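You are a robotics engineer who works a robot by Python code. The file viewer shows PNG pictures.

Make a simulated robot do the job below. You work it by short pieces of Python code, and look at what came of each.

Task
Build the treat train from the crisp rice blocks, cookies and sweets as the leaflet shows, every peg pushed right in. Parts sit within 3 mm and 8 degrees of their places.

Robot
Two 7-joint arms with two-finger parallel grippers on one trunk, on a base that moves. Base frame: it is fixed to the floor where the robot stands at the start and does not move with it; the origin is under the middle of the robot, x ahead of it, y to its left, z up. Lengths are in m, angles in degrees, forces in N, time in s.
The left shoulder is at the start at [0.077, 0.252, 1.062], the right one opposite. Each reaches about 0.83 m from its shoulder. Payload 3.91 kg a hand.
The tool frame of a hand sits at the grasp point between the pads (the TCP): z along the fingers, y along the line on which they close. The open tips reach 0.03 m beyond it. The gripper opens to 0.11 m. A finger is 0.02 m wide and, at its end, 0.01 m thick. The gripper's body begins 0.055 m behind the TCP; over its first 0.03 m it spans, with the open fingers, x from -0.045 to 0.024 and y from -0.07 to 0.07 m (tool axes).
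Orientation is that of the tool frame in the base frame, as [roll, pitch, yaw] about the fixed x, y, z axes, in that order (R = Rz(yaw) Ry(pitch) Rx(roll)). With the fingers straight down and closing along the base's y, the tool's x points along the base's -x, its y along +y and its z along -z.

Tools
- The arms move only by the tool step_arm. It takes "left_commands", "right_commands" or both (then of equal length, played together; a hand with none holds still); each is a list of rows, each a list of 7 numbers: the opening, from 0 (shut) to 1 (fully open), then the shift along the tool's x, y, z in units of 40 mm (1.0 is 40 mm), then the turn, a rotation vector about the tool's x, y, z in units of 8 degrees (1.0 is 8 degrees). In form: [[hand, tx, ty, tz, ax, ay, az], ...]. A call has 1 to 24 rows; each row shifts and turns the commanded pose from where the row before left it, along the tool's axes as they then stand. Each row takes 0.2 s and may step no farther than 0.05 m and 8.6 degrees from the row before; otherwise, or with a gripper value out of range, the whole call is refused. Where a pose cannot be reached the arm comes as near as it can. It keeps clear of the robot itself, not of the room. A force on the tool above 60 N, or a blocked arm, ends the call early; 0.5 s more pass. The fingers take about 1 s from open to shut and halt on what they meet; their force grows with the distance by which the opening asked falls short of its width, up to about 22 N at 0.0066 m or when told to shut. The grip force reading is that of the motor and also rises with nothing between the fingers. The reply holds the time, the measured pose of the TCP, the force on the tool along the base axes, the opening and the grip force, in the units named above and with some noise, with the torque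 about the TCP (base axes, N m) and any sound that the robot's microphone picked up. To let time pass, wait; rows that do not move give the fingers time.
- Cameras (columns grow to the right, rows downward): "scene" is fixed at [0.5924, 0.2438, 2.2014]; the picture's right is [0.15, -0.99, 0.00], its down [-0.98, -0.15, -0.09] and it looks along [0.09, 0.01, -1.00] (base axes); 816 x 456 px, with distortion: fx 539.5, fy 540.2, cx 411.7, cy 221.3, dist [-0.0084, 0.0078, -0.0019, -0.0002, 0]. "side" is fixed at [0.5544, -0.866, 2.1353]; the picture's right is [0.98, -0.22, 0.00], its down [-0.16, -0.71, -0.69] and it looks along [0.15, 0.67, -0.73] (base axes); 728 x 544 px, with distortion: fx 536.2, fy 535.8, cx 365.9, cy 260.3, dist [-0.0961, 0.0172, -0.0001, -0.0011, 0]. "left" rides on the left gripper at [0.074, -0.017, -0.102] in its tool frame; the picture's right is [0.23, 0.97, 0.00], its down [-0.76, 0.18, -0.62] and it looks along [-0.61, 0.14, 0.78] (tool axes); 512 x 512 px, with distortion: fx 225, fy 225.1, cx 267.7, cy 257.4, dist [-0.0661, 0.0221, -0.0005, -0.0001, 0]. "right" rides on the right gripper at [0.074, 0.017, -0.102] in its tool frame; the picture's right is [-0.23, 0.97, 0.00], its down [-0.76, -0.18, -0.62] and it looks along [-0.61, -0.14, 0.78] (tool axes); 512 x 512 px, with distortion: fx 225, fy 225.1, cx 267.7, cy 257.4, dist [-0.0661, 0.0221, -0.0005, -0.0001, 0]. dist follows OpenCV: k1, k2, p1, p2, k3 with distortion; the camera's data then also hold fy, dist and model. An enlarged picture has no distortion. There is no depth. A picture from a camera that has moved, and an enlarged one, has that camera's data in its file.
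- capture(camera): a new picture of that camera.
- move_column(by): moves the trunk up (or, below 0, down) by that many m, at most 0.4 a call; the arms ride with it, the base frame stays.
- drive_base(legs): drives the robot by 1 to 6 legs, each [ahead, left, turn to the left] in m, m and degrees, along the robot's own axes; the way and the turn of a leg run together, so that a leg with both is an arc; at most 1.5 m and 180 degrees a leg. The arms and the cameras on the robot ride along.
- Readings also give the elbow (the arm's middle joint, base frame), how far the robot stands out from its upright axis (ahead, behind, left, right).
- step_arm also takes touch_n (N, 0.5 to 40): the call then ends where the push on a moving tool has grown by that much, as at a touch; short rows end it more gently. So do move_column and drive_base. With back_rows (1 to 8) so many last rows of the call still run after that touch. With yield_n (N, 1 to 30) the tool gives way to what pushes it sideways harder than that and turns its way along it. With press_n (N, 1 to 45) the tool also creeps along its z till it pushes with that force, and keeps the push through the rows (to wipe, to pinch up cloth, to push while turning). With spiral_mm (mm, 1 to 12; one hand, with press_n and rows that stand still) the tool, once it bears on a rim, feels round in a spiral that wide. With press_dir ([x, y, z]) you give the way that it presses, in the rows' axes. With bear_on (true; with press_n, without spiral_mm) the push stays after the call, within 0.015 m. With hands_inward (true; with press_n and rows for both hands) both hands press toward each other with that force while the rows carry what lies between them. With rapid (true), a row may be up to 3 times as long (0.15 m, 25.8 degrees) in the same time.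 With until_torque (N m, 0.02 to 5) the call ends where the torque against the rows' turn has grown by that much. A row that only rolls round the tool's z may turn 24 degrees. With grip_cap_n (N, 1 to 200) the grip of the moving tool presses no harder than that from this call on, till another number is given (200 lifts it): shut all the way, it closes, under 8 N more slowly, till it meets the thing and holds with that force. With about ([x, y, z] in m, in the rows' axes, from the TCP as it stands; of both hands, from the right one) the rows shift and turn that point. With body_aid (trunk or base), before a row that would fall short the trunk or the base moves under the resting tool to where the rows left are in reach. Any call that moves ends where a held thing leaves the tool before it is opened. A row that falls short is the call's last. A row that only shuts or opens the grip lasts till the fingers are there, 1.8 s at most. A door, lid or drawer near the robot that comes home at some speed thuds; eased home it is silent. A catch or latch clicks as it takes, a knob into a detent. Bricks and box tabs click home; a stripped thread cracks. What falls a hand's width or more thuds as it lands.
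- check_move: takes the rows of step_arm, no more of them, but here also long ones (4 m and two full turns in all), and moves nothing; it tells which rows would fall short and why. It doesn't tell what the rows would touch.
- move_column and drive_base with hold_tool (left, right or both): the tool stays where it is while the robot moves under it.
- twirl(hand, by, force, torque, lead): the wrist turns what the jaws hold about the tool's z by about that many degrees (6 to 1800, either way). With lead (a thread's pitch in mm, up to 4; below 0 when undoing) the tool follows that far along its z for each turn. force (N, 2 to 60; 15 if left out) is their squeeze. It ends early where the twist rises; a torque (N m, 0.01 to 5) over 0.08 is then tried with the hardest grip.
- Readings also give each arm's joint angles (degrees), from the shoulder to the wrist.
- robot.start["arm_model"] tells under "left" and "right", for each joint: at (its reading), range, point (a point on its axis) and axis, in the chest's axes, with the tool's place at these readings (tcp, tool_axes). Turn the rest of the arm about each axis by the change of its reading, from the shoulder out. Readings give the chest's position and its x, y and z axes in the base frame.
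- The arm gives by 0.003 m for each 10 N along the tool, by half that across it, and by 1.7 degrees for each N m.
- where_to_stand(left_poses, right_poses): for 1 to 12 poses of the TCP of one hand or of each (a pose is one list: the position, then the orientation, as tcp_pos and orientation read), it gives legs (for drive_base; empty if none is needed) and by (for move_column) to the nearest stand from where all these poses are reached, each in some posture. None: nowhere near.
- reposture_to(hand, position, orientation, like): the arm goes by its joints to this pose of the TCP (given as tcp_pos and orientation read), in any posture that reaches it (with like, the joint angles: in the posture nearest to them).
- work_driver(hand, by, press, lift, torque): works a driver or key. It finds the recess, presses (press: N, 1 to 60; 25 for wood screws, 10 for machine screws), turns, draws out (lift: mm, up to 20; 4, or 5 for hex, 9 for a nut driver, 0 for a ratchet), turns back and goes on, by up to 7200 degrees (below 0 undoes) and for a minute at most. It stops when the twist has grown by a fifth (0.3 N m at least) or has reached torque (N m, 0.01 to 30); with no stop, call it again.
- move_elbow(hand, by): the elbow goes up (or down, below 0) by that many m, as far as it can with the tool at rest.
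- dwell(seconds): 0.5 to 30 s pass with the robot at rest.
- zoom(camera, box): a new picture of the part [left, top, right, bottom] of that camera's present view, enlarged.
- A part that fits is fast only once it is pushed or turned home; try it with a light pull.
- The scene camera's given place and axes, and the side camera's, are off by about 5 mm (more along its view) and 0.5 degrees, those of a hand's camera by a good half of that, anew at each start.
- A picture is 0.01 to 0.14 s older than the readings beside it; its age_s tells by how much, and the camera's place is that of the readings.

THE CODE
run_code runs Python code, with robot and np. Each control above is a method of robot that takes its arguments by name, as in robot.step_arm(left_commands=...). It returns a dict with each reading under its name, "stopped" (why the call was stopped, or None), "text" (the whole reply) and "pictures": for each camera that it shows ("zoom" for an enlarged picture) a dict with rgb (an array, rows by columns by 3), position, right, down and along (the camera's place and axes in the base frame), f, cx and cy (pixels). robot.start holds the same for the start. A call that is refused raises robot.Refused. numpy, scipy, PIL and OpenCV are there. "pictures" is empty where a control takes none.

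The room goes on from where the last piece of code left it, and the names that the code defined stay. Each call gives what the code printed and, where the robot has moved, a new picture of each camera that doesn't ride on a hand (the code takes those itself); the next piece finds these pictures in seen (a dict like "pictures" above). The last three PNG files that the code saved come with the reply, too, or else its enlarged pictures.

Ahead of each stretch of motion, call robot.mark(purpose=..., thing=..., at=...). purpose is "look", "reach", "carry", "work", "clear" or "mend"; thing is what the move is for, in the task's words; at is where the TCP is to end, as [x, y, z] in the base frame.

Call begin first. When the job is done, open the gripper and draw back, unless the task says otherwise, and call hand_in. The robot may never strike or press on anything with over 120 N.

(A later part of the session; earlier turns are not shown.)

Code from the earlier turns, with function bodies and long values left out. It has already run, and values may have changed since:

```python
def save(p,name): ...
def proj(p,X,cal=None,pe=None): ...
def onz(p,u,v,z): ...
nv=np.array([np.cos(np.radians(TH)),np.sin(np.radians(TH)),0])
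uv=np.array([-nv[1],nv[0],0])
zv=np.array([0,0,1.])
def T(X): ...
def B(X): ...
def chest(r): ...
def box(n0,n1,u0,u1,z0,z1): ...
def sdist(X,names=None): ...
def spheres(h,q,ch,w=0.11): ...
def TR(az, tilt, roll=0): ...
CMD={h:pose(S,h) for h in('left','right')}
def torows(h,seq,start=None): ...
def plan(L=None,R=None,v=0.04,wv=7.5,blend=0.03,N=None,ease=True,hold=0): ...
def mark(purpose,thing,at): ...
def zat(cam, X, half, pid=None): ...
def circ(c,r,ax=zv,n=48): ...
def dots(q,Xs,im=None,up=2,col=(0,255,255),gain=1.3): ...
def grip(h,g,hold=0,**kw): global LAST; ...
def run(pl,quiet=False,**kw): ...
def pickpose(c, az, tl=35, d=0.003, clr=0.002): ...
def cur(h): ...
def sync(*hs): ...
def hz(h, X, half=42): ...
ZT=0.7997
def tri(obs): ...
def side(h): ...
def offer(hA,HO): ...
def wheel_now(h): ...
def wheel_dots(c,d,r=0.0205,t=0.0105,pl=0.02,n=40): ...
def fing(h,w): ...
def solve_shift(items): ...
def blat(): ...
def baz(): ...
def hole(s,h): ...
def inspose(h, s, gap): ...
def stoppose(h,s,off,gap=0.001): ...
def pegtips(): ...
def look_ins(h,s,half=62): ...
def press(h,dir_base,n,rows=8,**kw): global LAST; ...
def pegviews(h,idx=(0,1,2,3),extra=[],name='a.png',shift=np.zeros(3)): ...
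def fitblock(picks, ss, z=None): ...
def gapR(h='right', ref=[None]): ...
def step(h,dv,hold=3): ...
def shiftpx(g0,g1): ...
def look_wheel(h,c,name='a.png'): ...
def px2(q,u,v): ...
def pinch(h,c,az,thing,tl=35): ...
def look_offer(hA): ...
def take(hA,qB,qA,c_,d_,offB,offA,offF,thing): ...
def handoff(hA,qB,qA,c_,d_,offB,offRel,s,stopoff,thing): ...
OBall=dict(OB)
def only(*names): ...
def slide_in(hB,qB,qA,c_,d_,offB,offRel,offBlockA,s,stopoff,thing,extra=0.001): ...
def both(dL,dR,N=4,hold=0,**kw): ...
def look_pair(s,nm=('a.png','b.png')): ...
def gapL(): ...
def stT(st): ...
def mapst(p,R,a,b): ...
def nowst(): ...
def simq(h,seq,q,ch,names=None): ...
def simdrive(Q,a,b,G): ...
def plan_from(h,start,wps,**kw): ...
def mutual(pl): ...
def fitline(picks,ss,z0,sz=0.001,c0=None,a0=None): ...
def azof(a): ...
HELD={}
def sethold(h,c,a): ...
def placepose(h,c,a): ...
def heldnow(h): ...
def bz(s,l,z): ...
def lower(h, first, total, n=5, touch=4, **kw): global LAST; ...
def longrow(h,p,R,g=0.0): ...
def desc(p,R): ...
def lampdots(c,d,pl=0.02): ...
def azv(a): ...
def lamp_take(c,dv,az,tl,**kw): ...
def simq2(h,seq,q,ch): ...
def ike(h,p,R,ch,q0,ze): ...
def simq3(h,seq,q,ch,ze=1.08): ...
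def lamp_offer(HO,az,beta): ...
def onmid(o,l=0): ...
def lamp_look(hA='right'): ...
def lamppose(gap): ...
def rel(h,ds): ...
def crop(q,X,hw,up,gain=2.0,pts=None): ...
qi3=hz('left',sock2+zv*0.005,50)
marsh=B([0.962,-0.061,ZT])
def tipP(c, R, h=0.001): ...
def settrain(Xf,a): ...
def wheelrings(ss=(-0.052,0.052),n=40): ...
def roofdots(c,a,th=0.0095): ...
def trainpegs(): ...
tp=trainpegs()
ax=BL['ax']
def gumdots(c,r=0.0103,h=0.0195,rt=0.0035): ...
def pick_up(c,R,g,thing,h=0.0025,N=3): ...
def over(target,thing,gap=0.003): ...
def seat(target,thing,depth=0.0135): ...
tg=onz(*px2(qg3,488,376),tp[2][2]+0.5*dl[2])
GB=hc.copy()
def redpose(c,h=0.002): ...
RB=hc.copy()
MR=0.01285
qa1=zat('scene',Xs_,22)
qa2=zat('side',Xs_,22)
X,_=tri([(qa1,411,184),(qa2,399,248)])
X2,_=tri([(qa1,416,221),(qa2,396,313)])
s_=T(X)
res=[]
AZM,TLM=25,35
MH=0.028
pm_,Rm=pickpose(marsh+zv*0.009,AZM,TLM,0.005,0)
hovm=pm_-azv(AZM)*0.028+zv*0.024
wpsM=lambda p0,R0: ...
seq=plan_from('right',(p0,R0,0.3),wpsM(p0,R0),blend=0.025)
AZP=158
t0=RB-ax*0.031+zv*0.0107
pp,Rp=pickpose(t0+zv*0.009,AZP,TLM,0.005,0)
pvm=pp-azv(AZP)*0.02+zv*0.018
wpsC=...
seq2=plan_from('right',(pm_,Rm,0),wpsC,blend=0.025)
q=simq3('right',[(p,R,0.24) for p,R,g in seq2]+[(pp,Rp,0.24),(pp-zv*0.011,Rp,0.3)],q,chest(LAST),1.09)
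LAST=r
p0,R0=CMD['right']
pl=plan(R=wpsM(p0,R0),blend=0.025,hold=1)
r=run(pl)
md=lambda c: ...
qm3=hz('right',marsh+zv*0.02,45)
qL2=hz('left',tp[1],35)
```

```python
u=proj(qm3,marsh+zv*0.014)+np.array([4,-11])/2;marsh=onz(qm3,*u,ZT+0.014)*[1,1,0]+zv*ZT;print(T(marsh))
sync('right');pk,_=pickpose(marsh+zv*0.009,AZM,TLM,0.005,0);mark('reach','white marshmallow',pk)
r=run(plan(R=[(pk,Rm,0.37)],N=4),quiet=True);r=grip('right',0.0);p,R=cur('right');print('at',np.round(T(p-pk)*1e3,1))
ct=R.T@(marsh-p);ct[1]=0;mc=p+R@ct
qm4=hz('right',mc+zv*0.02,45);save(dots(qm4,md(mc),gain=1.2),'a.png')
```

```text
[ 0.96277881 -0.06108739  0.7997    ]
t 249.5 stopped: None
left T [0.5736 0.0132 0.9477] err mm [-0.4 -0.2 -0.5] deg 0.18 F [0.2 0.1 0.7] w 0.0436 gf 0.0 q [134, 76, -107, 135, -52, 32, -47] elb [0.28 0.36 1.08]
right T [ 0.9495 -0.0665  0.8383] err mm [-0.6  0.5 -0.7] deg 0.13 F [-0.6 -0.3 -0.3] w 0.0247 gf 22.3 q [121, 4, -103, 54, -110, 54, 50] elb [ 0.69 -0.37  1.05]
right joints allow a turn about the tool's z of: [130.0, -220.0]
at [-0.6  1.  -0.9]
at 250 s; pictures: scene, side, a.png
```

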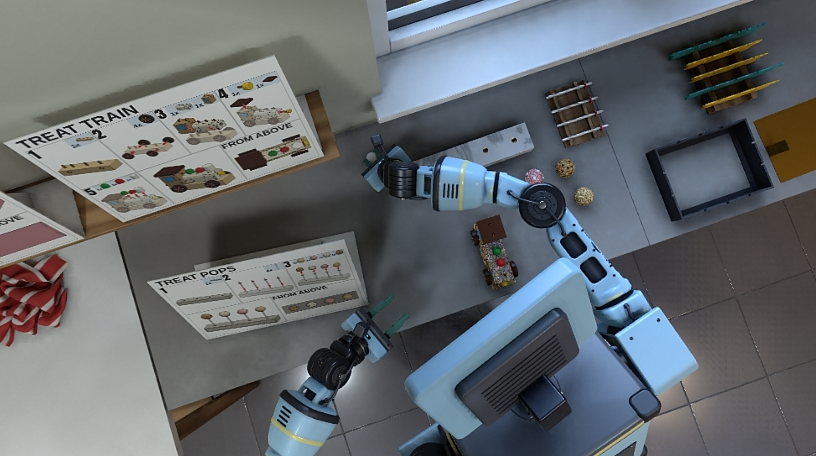

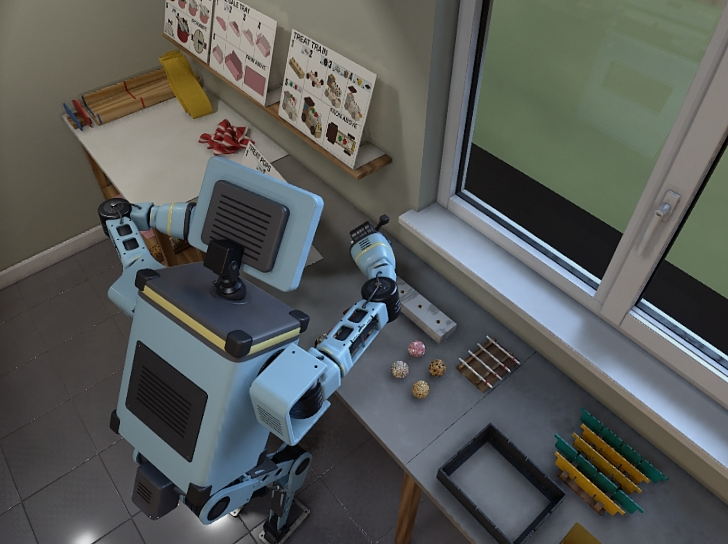

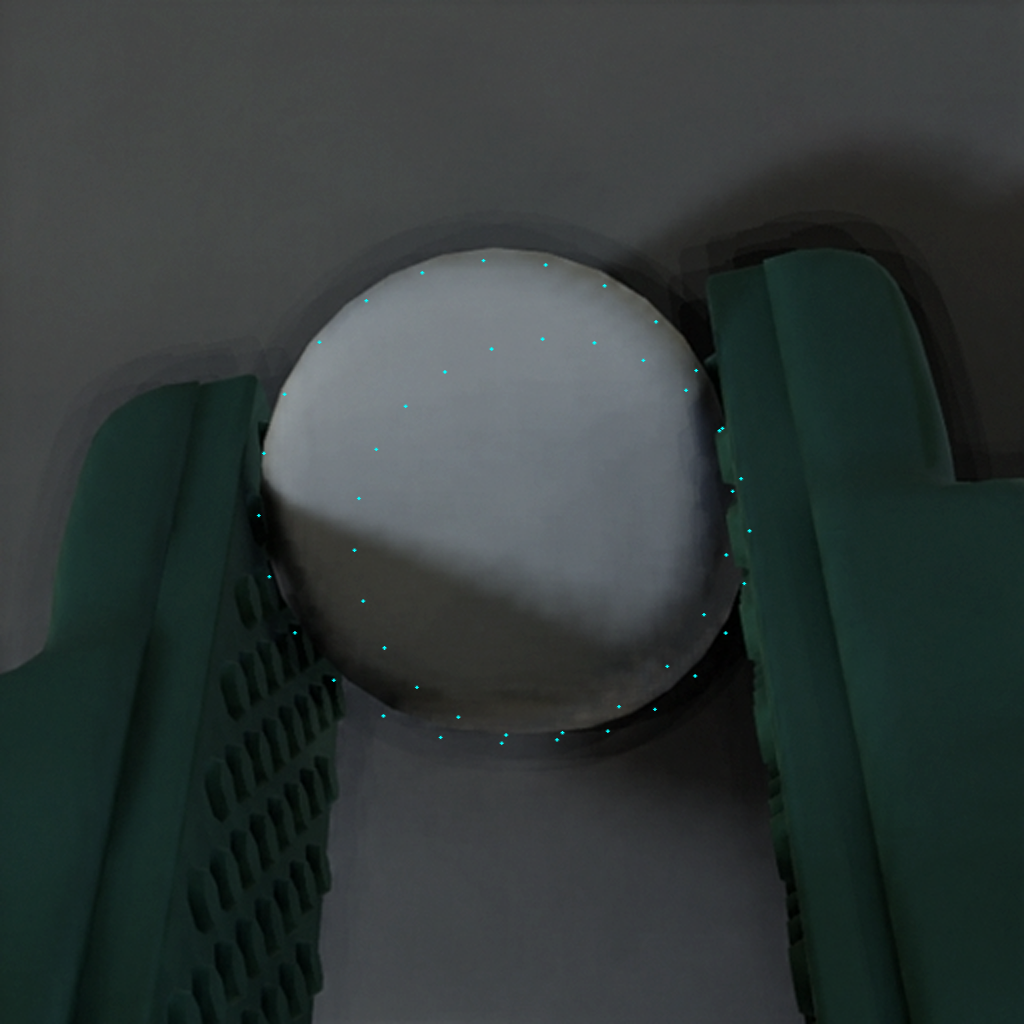

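```python
u=proj(qm4,mc+zv*0.02)+np.array([0,-11])/2;mc=onz(qm4,*u,ZT+0.02)*[1,1,0]+zv*ZT
p,R=cur('right');a=R[:,0]*[1,1,0];a/=np.linalg.norm(a);sethold('right',mc,a)
sync('right');p0,R0=CMD['right'];OBall.pop('marsh',None);only()
t0=tg-ax*0.0607
pvm,Rp=placepose('right',t0-azv(AZP)*0.02+zv*0.019,azv(AZP))
pl=plan(R=[(p0-azv(AZM)*0.025+zv*0.035,R0,0),(B([0.82,-0.15,0.94]),TR(60,30),0),(B([0.69,-0.21,0.978]),TR(115,30),0),(pvm+zv*0.025,Rp,0),(pvm,Rp,0)],blend=0.025,hold=2,wv=8)
print(len(pl['right']),'bottom path',[np.round(T(p+R@HELD['right'][0]),3).tolist() for p,R,g in pl['right'][8::2]])
simq3('right',[(p,R,0.24) for p,R,g in pl['right']],np.radians(LAST['right_joint angles']),chest(LAST),1.08);mutual(pl)
t=robot.check_move(right_commands=torows('right',pl['right'])[:24])['text'];print(t)
if t.startswith('every row'):
    mark('carry','white marshmallow',pvm)
    r=run(pl)
    hc,hF=heldnow('right');print('off',np.round(T(hc-t0)*1e3,2))
    qm5=hz('right',(hc+t0)/2+zv*0.008,52);save(dots(qm5,np.vstack([md(hc),[t0]]),gain=1.1),'a.png')
    qL3=hz('left',(hc+t0)/2+zv*0.008,28);save(dots(qL3,np.vstack([md(hc),[t0]]),gain=1.1),'b.png')
```

```text
held [-9.9  0.1 39.9] [-1.000e-01 -3.495e+01  3.000e-02]
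23 bottom path [[0.779, -0.159, 0.913], [0.74, -0.175, 0.924], [0.701, -0.192, 0.934], [0.665, -0.216, 0.937], [0.631, -0.245, 0.936], [0.598, -0.275, 0.934], [0.59, -0.282, 0.909], [0.59, -0.282, 0.909]]
  right 23 err 0.0000 step [1, 6, 8, 10, 6, 6, 8] min q6 50.0 margin [43, 26, 35, 22, 54, 30, 99] end [126, 50, -87, 122, -51, 83, -73] elb [ 0.66 -0.63  1.08] {'sill': (0.031, 'hand26', 0), 'bar': (0.032, 'hand18', 0), 'boiler': (0.043, 'hand1', 22), 'cab': (0.043, 'hand1', 16), 'gg': (0.028, 'hand1', 20), 'rg': (0.022, 'hand1', 22), 'fpeg': (0.038, 'hand0', 22)}
  between arms (0.195, 'hand0', 'hand8', 4)
every row is in reach
t 254.2 stopped: None
left T [0.5736 0.0132 0.9478] err mm [-0.4 -0.2 -0.4] deg 0.18 F [0.6 0.8 0.4] w 0.0436 gf 0.1 q [134, 76, -108, 135, -52, 32, -47] elb [0.28 0.36 1.08]
right T [ 0.6029 -0.2887  0.9454] err mm [-0.5 -1.1 -1.7] deg 0.20 F [0.  0.4 0.6] w 0.0246 gf 21.9 q [120, 50, -81, 122, -54, 85, -71] elb [ 0.66 -0.63  1.06]
right joints allow a turn about the tool's z of: [270.0, -110.0]
off [17.51 -7.89 17.96]
at 254 s; pictures: scene, side, a.png, b.png
```

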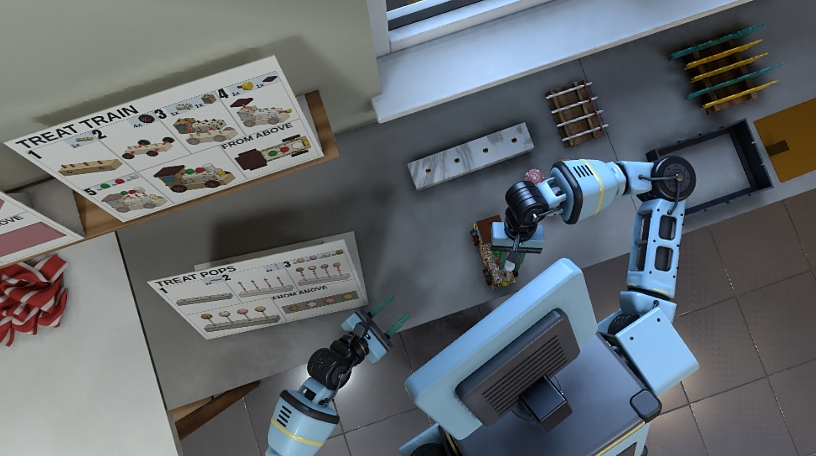

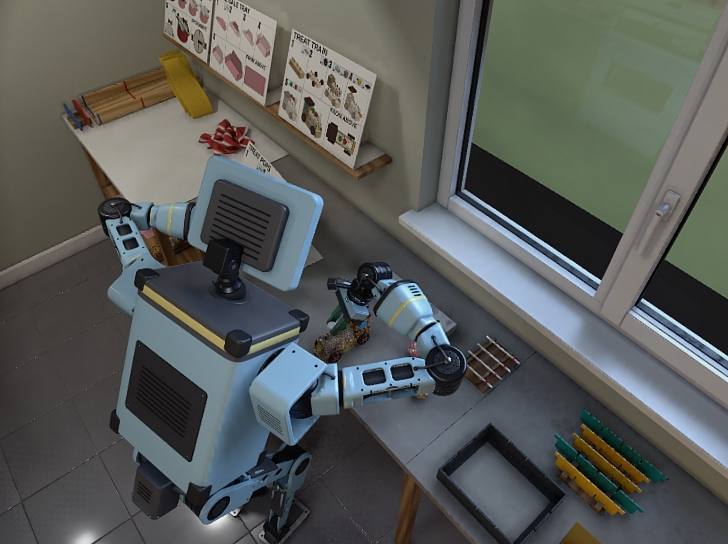

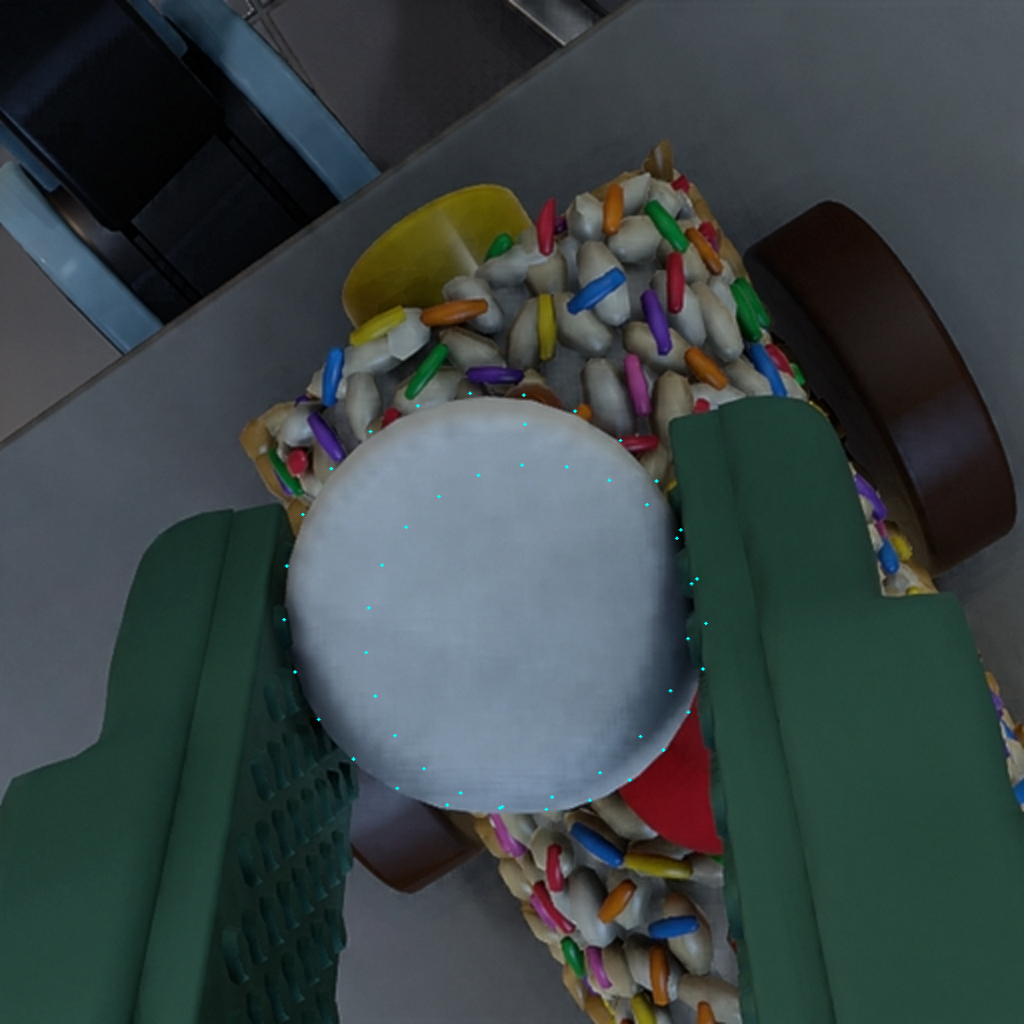

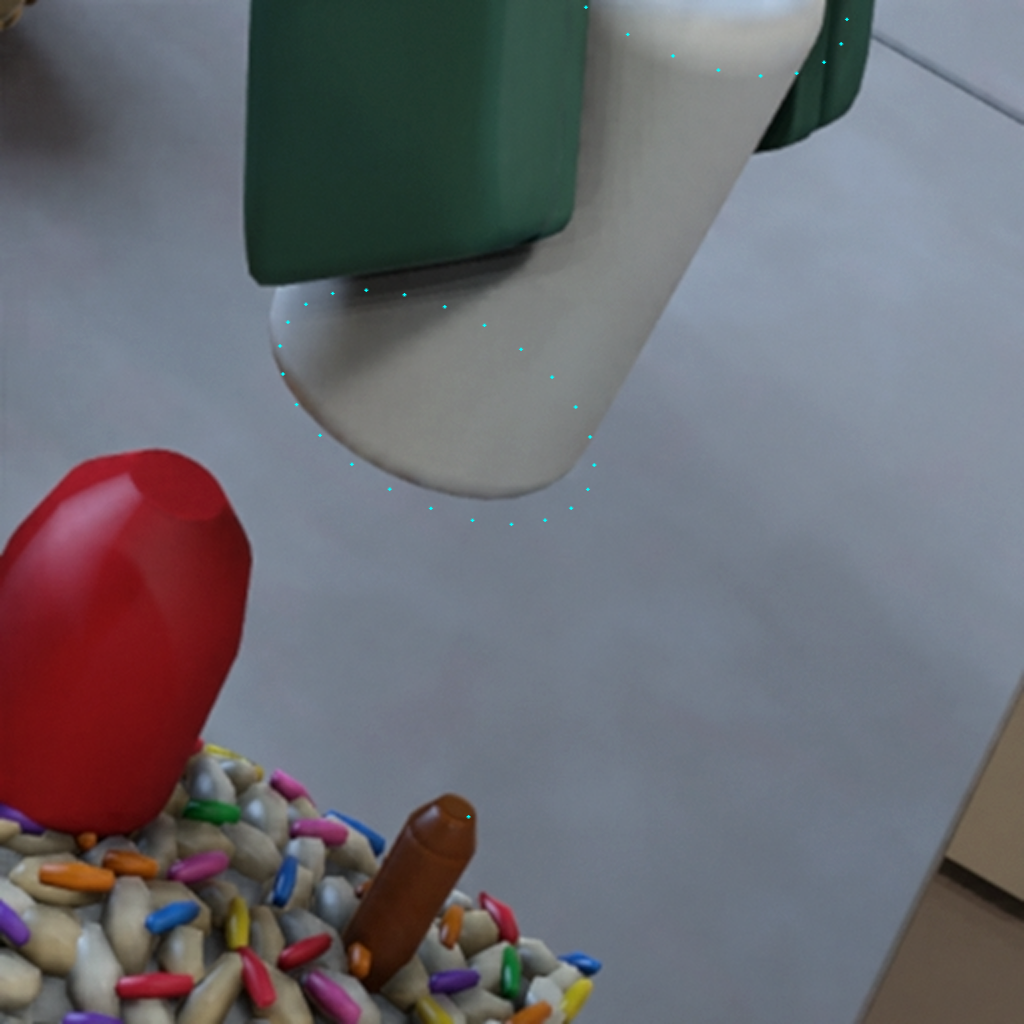

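```python
zs=0.8785
pk3=onz(*px2(qi3,645,234),0.8895);E=[]
for a_,b_ in(((592,371),(495,375)),((471,369),(545,326)),((370,351),(596,289)),((716,346),(454,313)),((566,501),(426,371))):
    pass
for a_,b_ in(((592,371),(495,375)),((471,369),(545,326)),((370,351),(596,289)),((716,346),(454,313)),((671,461),(426,371))):
    d=onz(*px2(qi3,*a_),zs)-pk3;e=onz(*px2(qm5,*b_),zs)-d;E.append(e);print(np.round(T(e-t0)*1e3,2))
```

```text
[-0.6   0.73 -0.15]
[-0.6   0.56 -0.15]
[-0.64  0.75 -0.15]
[-9.55  6.59 -0.15]
[-0.73  0.85 -0.15]
at 254 s; pictures: none, as the robot has not moved
```

```python
t0s=t0+nv*(-0.0006)+uv*0.0008
hc,hF=heldnow('right');d=t0s+zv*0.0035-hc;sync('right');p0,R0=CMD['right']
mark('carry','white marshmallow',p0+d)
r=run(plan(R=[(p0+d*[0.75,0.75,0.4],R0,0),(p0+d,R0,0)],N=4,blend=0.006,hold=1),quiet=True);hc,hF=heldnow('right');print('off',np.round(T(hc-t0s)*1e3,2))
qL3=hz('left',t0s+zv*0.004,24);save(dots(qL3,np.vstack([md(hc),[t0s],circ(t0s-zv*0.008,0.003,zv,10)]),gain=1.1),'b.png')
qm6=hz('right',hc+zv*0.008,62);save(dots(qm6,md(hc),gain=1.1),'a.png')
```

```text
off [0.34 1.15 4.92]
at 255 s; pictures: scene, side, b.png, a.png
```

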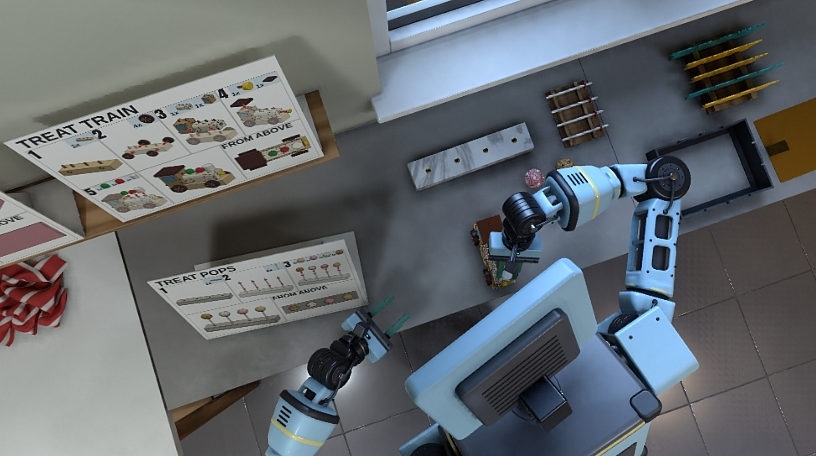

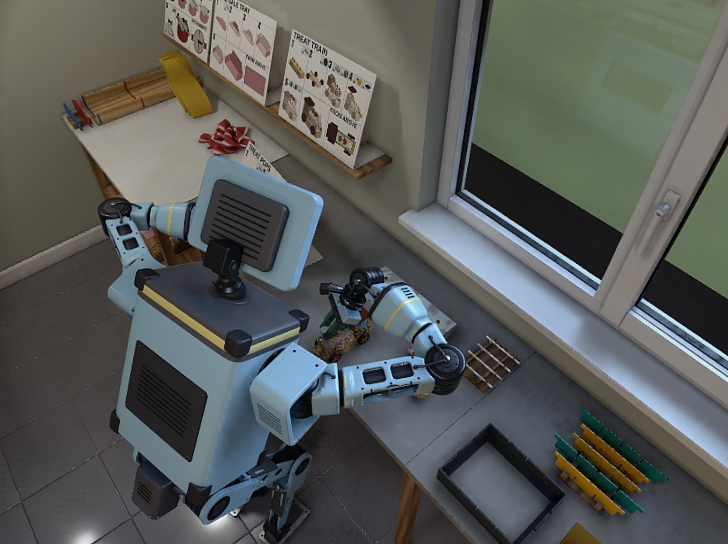

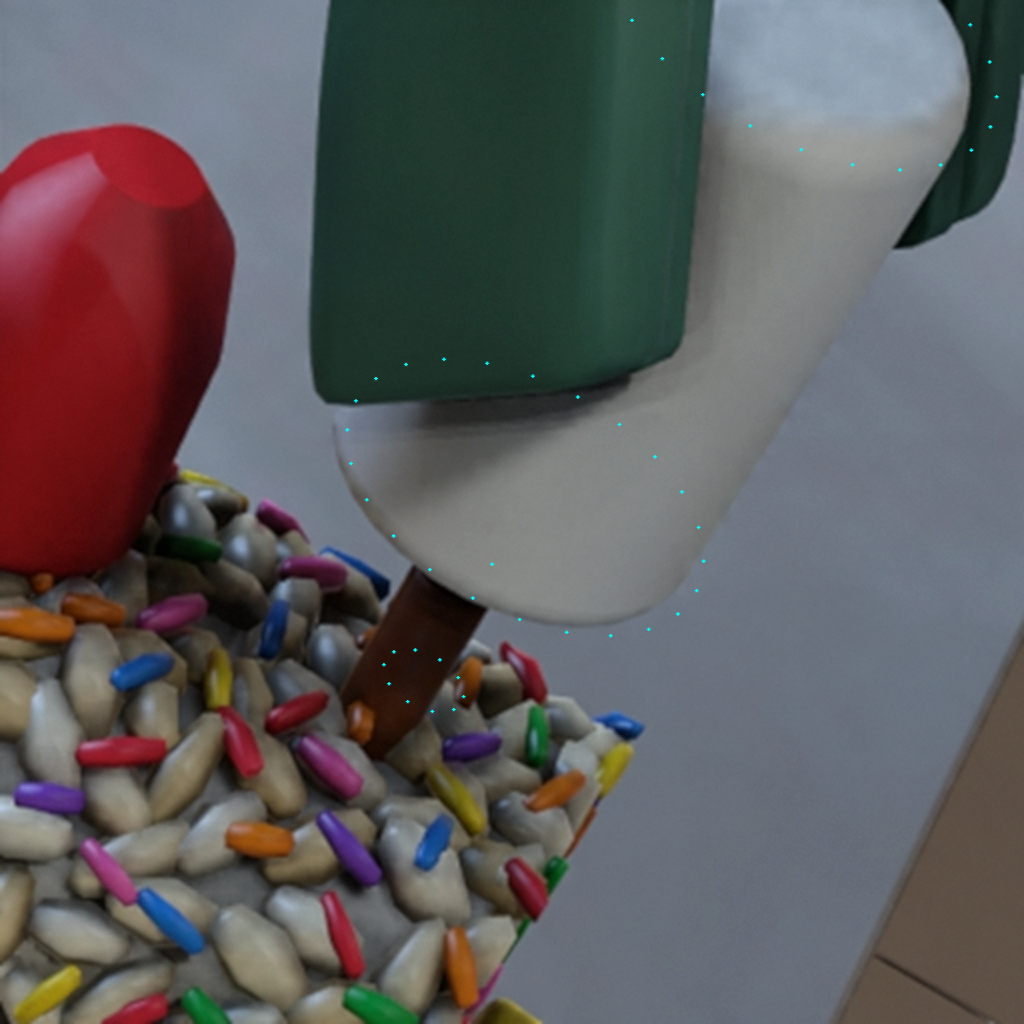

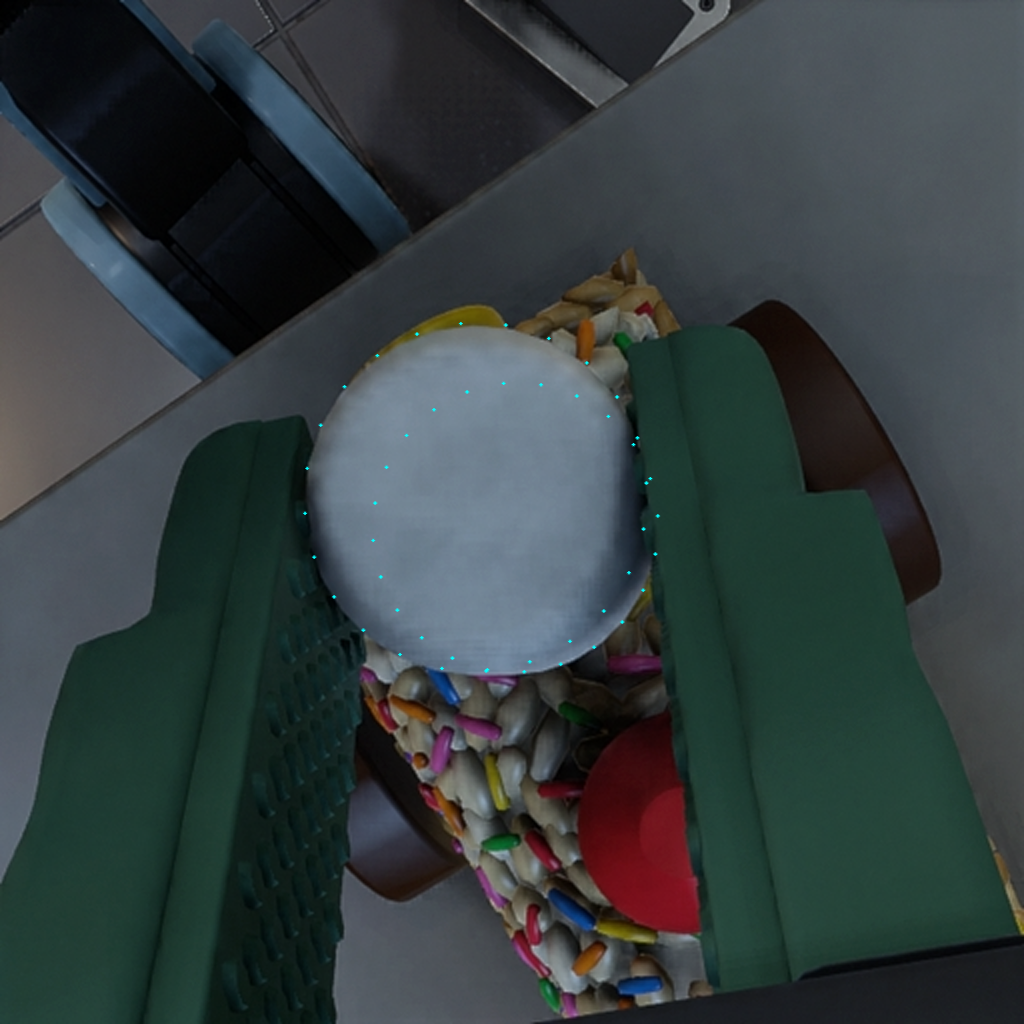

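```python
hc=seat(t0s+uv*0.0002+nv*0.0002,'white marshmallow',0.0145)
qL3=hz('left',t0s-zv*0.002,24);save(dots(qL3,md(hc),gain=1.1),'b.png')
```

```text
t 257.1 stopped: stopped in row 5 (right hand): the force on the tool changed by as much as was asked; the commanded pose now lies on the row's line, as far along as the tool got
left T [0.5735 0.0131 0.9478] err mm [-0.6 -0.3 -0.4] deg 0.18 F [-0.3 -1.2  0.4] w 0.0436 gf 0.1 q [134, 76, -108, 135, -52, 32, -47] elb [0.28 0.36 1.08]
right T [ 0.5849 -0.2795  0.9183] err mm [ 0.3  0.3 -0.2] deg 0.17 F [0.3 1.  0.1] w 0.0246 gf 21.9 q [117, 49, -82, 126, -58, 81, -68] elb [ 0.66 -0.63  1.05]
right joints allow a turn about the tool's z of: [280.0, -110.0]|stopped in row 5 (right hand): the force on the tool changed by as much as was asked; the commanded pose now lies on the row's line, as far along as the tool got
off [ 0.03 -0.52 -9.55]
at 257 s; pictures: scene, side, b.png
```

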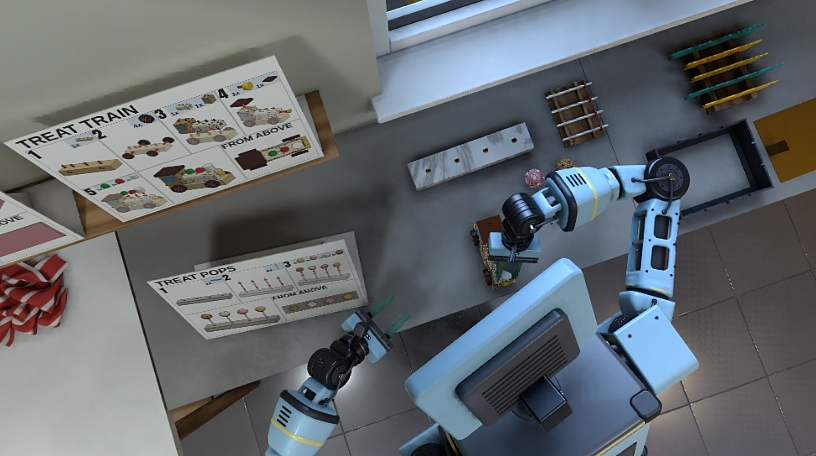

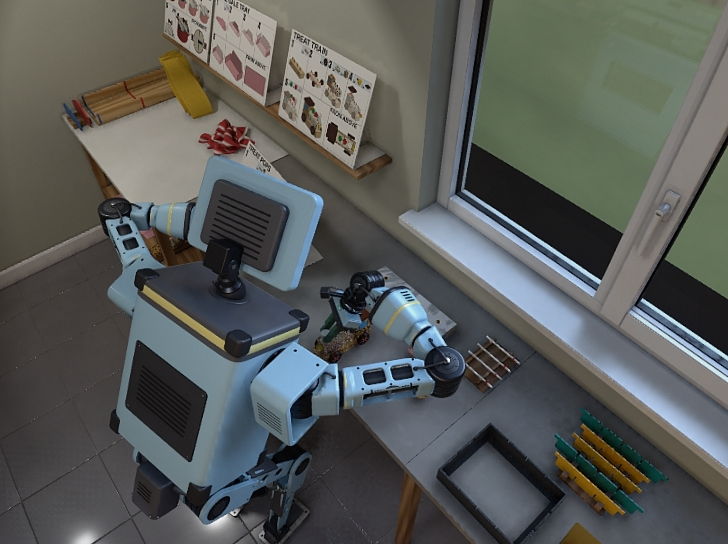

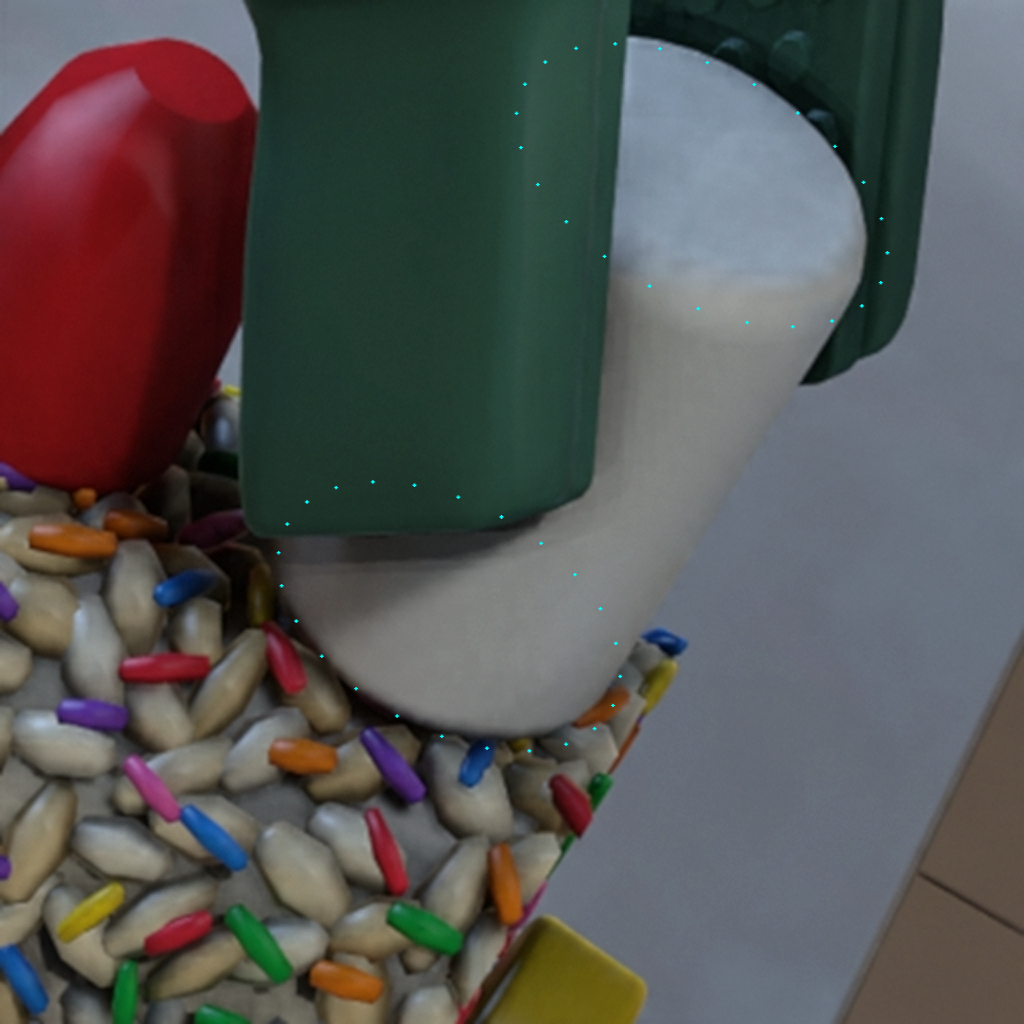

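```python
mark('work','white marshmallow',CMD['right'][0]-zv*0.0005)
r=press('right',-zv,10,rows=7)
hc,hF=heldnow('right');print('off',np.round(T(hc-t0s)*1e3,2));MB=hc.copy()
qL3=hz('left',t0s-zv*0.002,24);save(dots(qL3,md(hc),gain=1.1),'b.png')
qlamp=hz('left',bz(-0.075,0,0.855),18);save(qlamp['rgb'],'a.png')
```

```text
t 258.6 stopped: None
left T [0.5731 0.0132 0.9479] err mm [-0.9 -0.2 -0.3] deg 0.16 F [-0.2 -0.1  0.4] w 0.0436 gf 0.0 q [134, 76, -108, 135, -52, 32, -47] elb [0.28 0.36 1.08]
right T [ 0.585  -0.2795  0.9182] err mm [ 0.2  0.  -0.2] deg 0.05 F [-1.4 -0.6 11.3] w 0.0246 gf 21.9 q [117, 49, -82, 126, -58, 82, -69] elb [ 0.66 -0.63  1.05]
right joints allow a turn about the tool's z of: [280.0, -110.0]
moved mm [ 0.2  0.3 -0.1]
off [ 0.33 -0.02 -9.59]
at 259 s; pictures: scene, side, b.png, a.png
```

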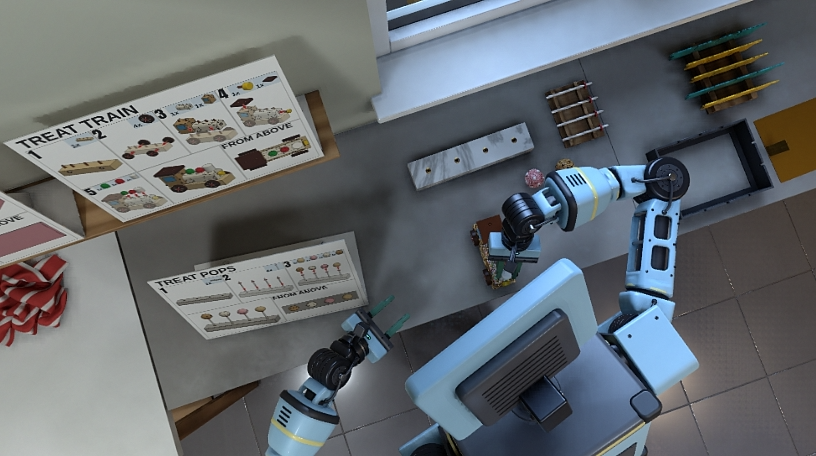

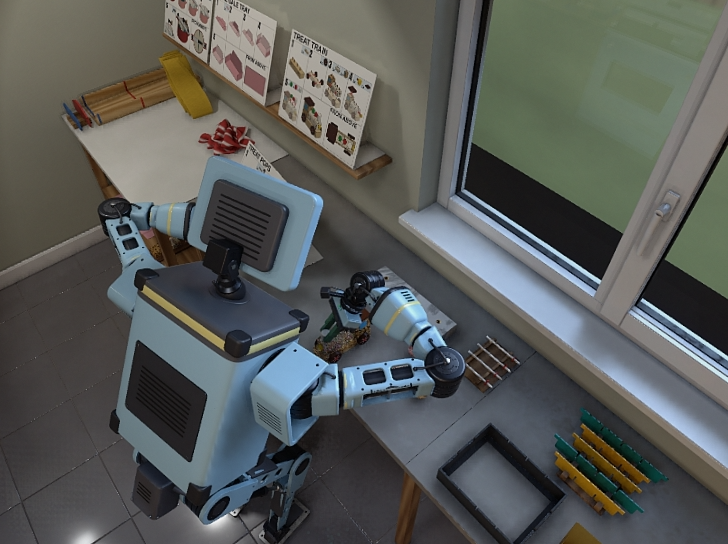

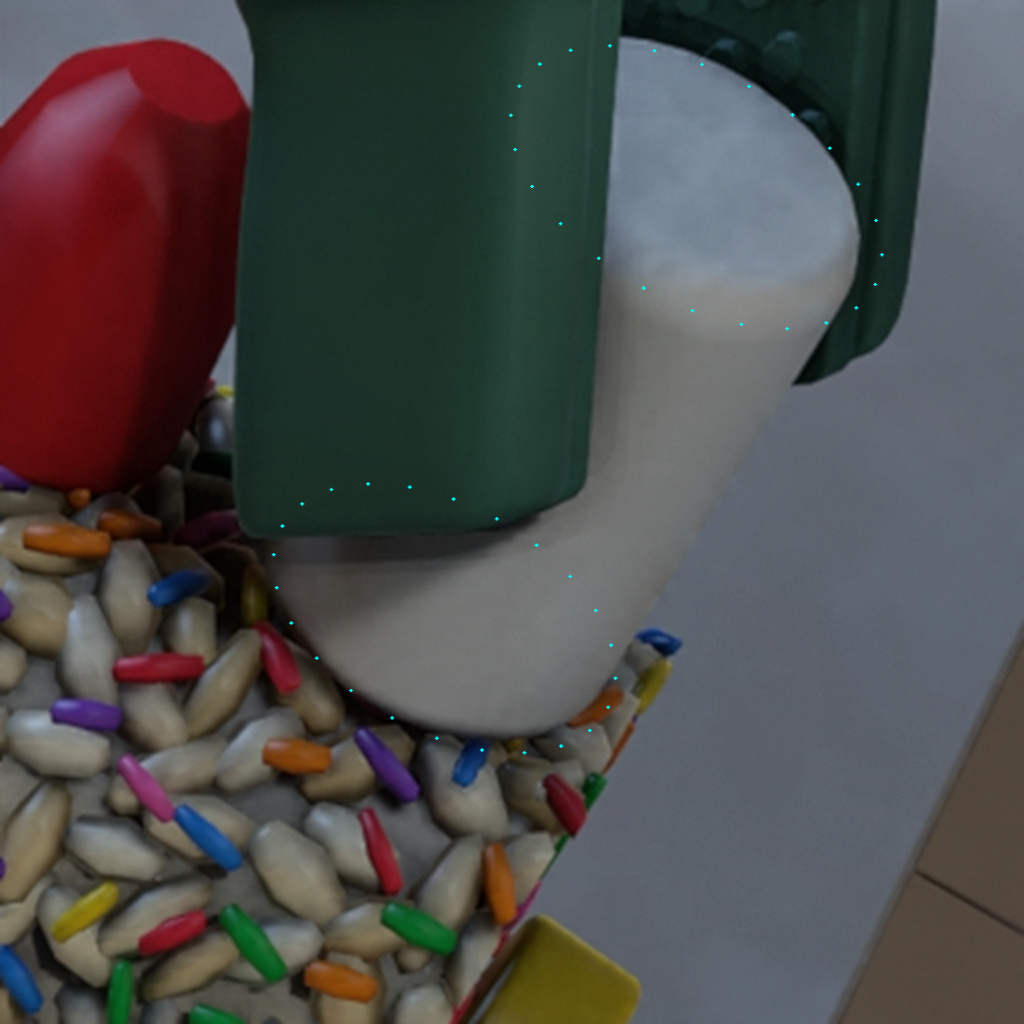

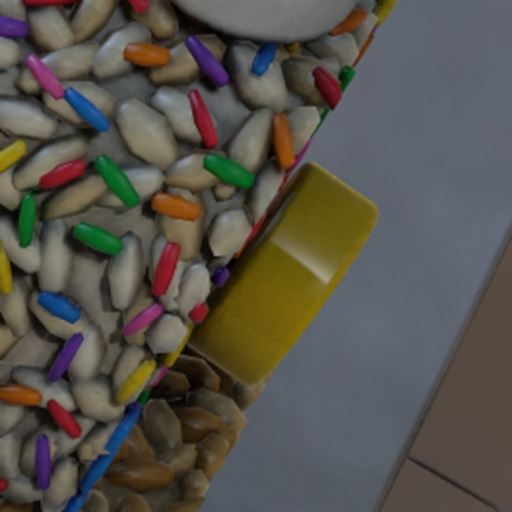

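```python
c=T(MB);OBall.pop('fpeg',None);OBall['mm']=box(c[0]-.013,c[0]+.013,c[1]-.013,c[1]+.013,0.88,0.908);only()
mark('clear','white marshmallow',CMD['right'][0]+zv*0.003)
r=robot.step_arm(right_commands=rel('right',[zv*0.0026]));LAST=r
r=grip('right',0.35)
sync('right');p0,R0=CMD['right']
pe=B([0.67,-0.44,0.99])
pl=plan(R=[(p0+zv*0.05,R0,0.35),(pe,TR(128,38),0.7)],blend=0.02,hold=1)
simq3('right',pl['right'],np.radians(LAST['right_joint angles']),chest(LAST),1.07)
t=robot.check_move(right_commands=torows('right',pl['right']))['text'];print(t)
if t.startswith('every row'):
    mark('clear','treat train',pe)
    r=run(pl)
    F={'scene':zat('scene',bz(0,0,0.86),38),'side':zat('side',bz(0,0,0.86),28),'left':hz('left',bz(0,0,0.86),72),'right':hz('right',bz(0,0,0.86),80)}
    save(dots(F['left'],[bz(0,0,0.7)],gain=1.2),'a.png');save(dots(F['right'],[bz(0,0,0.7)],gain=1.4),'b.png');save(dots(F['scene'],[bz(0,0,0.0)],gain=1.3),'c.png')
```

```text
t 260.0 stopped: None
left T [0.5736 0.0132 0.9478] err mm [-0.4 -0.2 -0.4] deg 0.09 F [ 0.5  0.5 -1. ] w 0.0436 gf 0.0 q [134, 76, -108, 135, -52, 32, -47] elb [0.28 0.36 1.08]
right T [ 0.5849 -0.2799  0.9183] err mm [ 0.1 -0.4 -0.1] deg 0.30 F [-0.  -0.1  0.3] w 0.0386 gf 0.1 q [117, 49, -82, 126, -58, 82, -68] elb [ 0.66 -0.63  1.05]
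right joints allow a turn about the tool's z of: [280.0, -110.0]
  right 8 err 0.0000 step [1, 8, 7, 3, 3, 4, 3] min q6 80.0 margin [47, 67, 61, 18, 106, 24, 101] end [121, 80, -75, 117, -47, 91, -71] elb [ 0.54 -0.75  1.07] {'boiler': (0.031, 'hand0', 0), 'cab': (0.05, 'hand16', 0), 'gg': (0.035, 'hand1', 0), 'rg': (0.015, 'hand1', 0), 'mm': (0.005, 'hand1', 0)}
every row is in reach
t 261.9 stopped: None
left T [0.5736 0.0133 0.9477] err mm [-0.5 -0.1 -0.5] deg 0.09 F [-0.4  0.9  0. ] w 0.0436 gf 0.0 q [133, 76, -107, 135, -53, 32, -47] elb [0.28 0.36 1.08]
right T [ 0.6679 -0.4396  0.9904] err mm [-2.1  0.4  0.4] deg 0.16 F [0.2 0.6 0.7] w 0.0774 gf 0.0 q [118, 80, -72, 117, -48, 91, -71] elb [ 0.54 -0.75  1.07]
right joints allow a turn about the tool's z of: [240.0, -100.0]
at 262 s; pictures: scene, side, a.png, b.png, c.png
```

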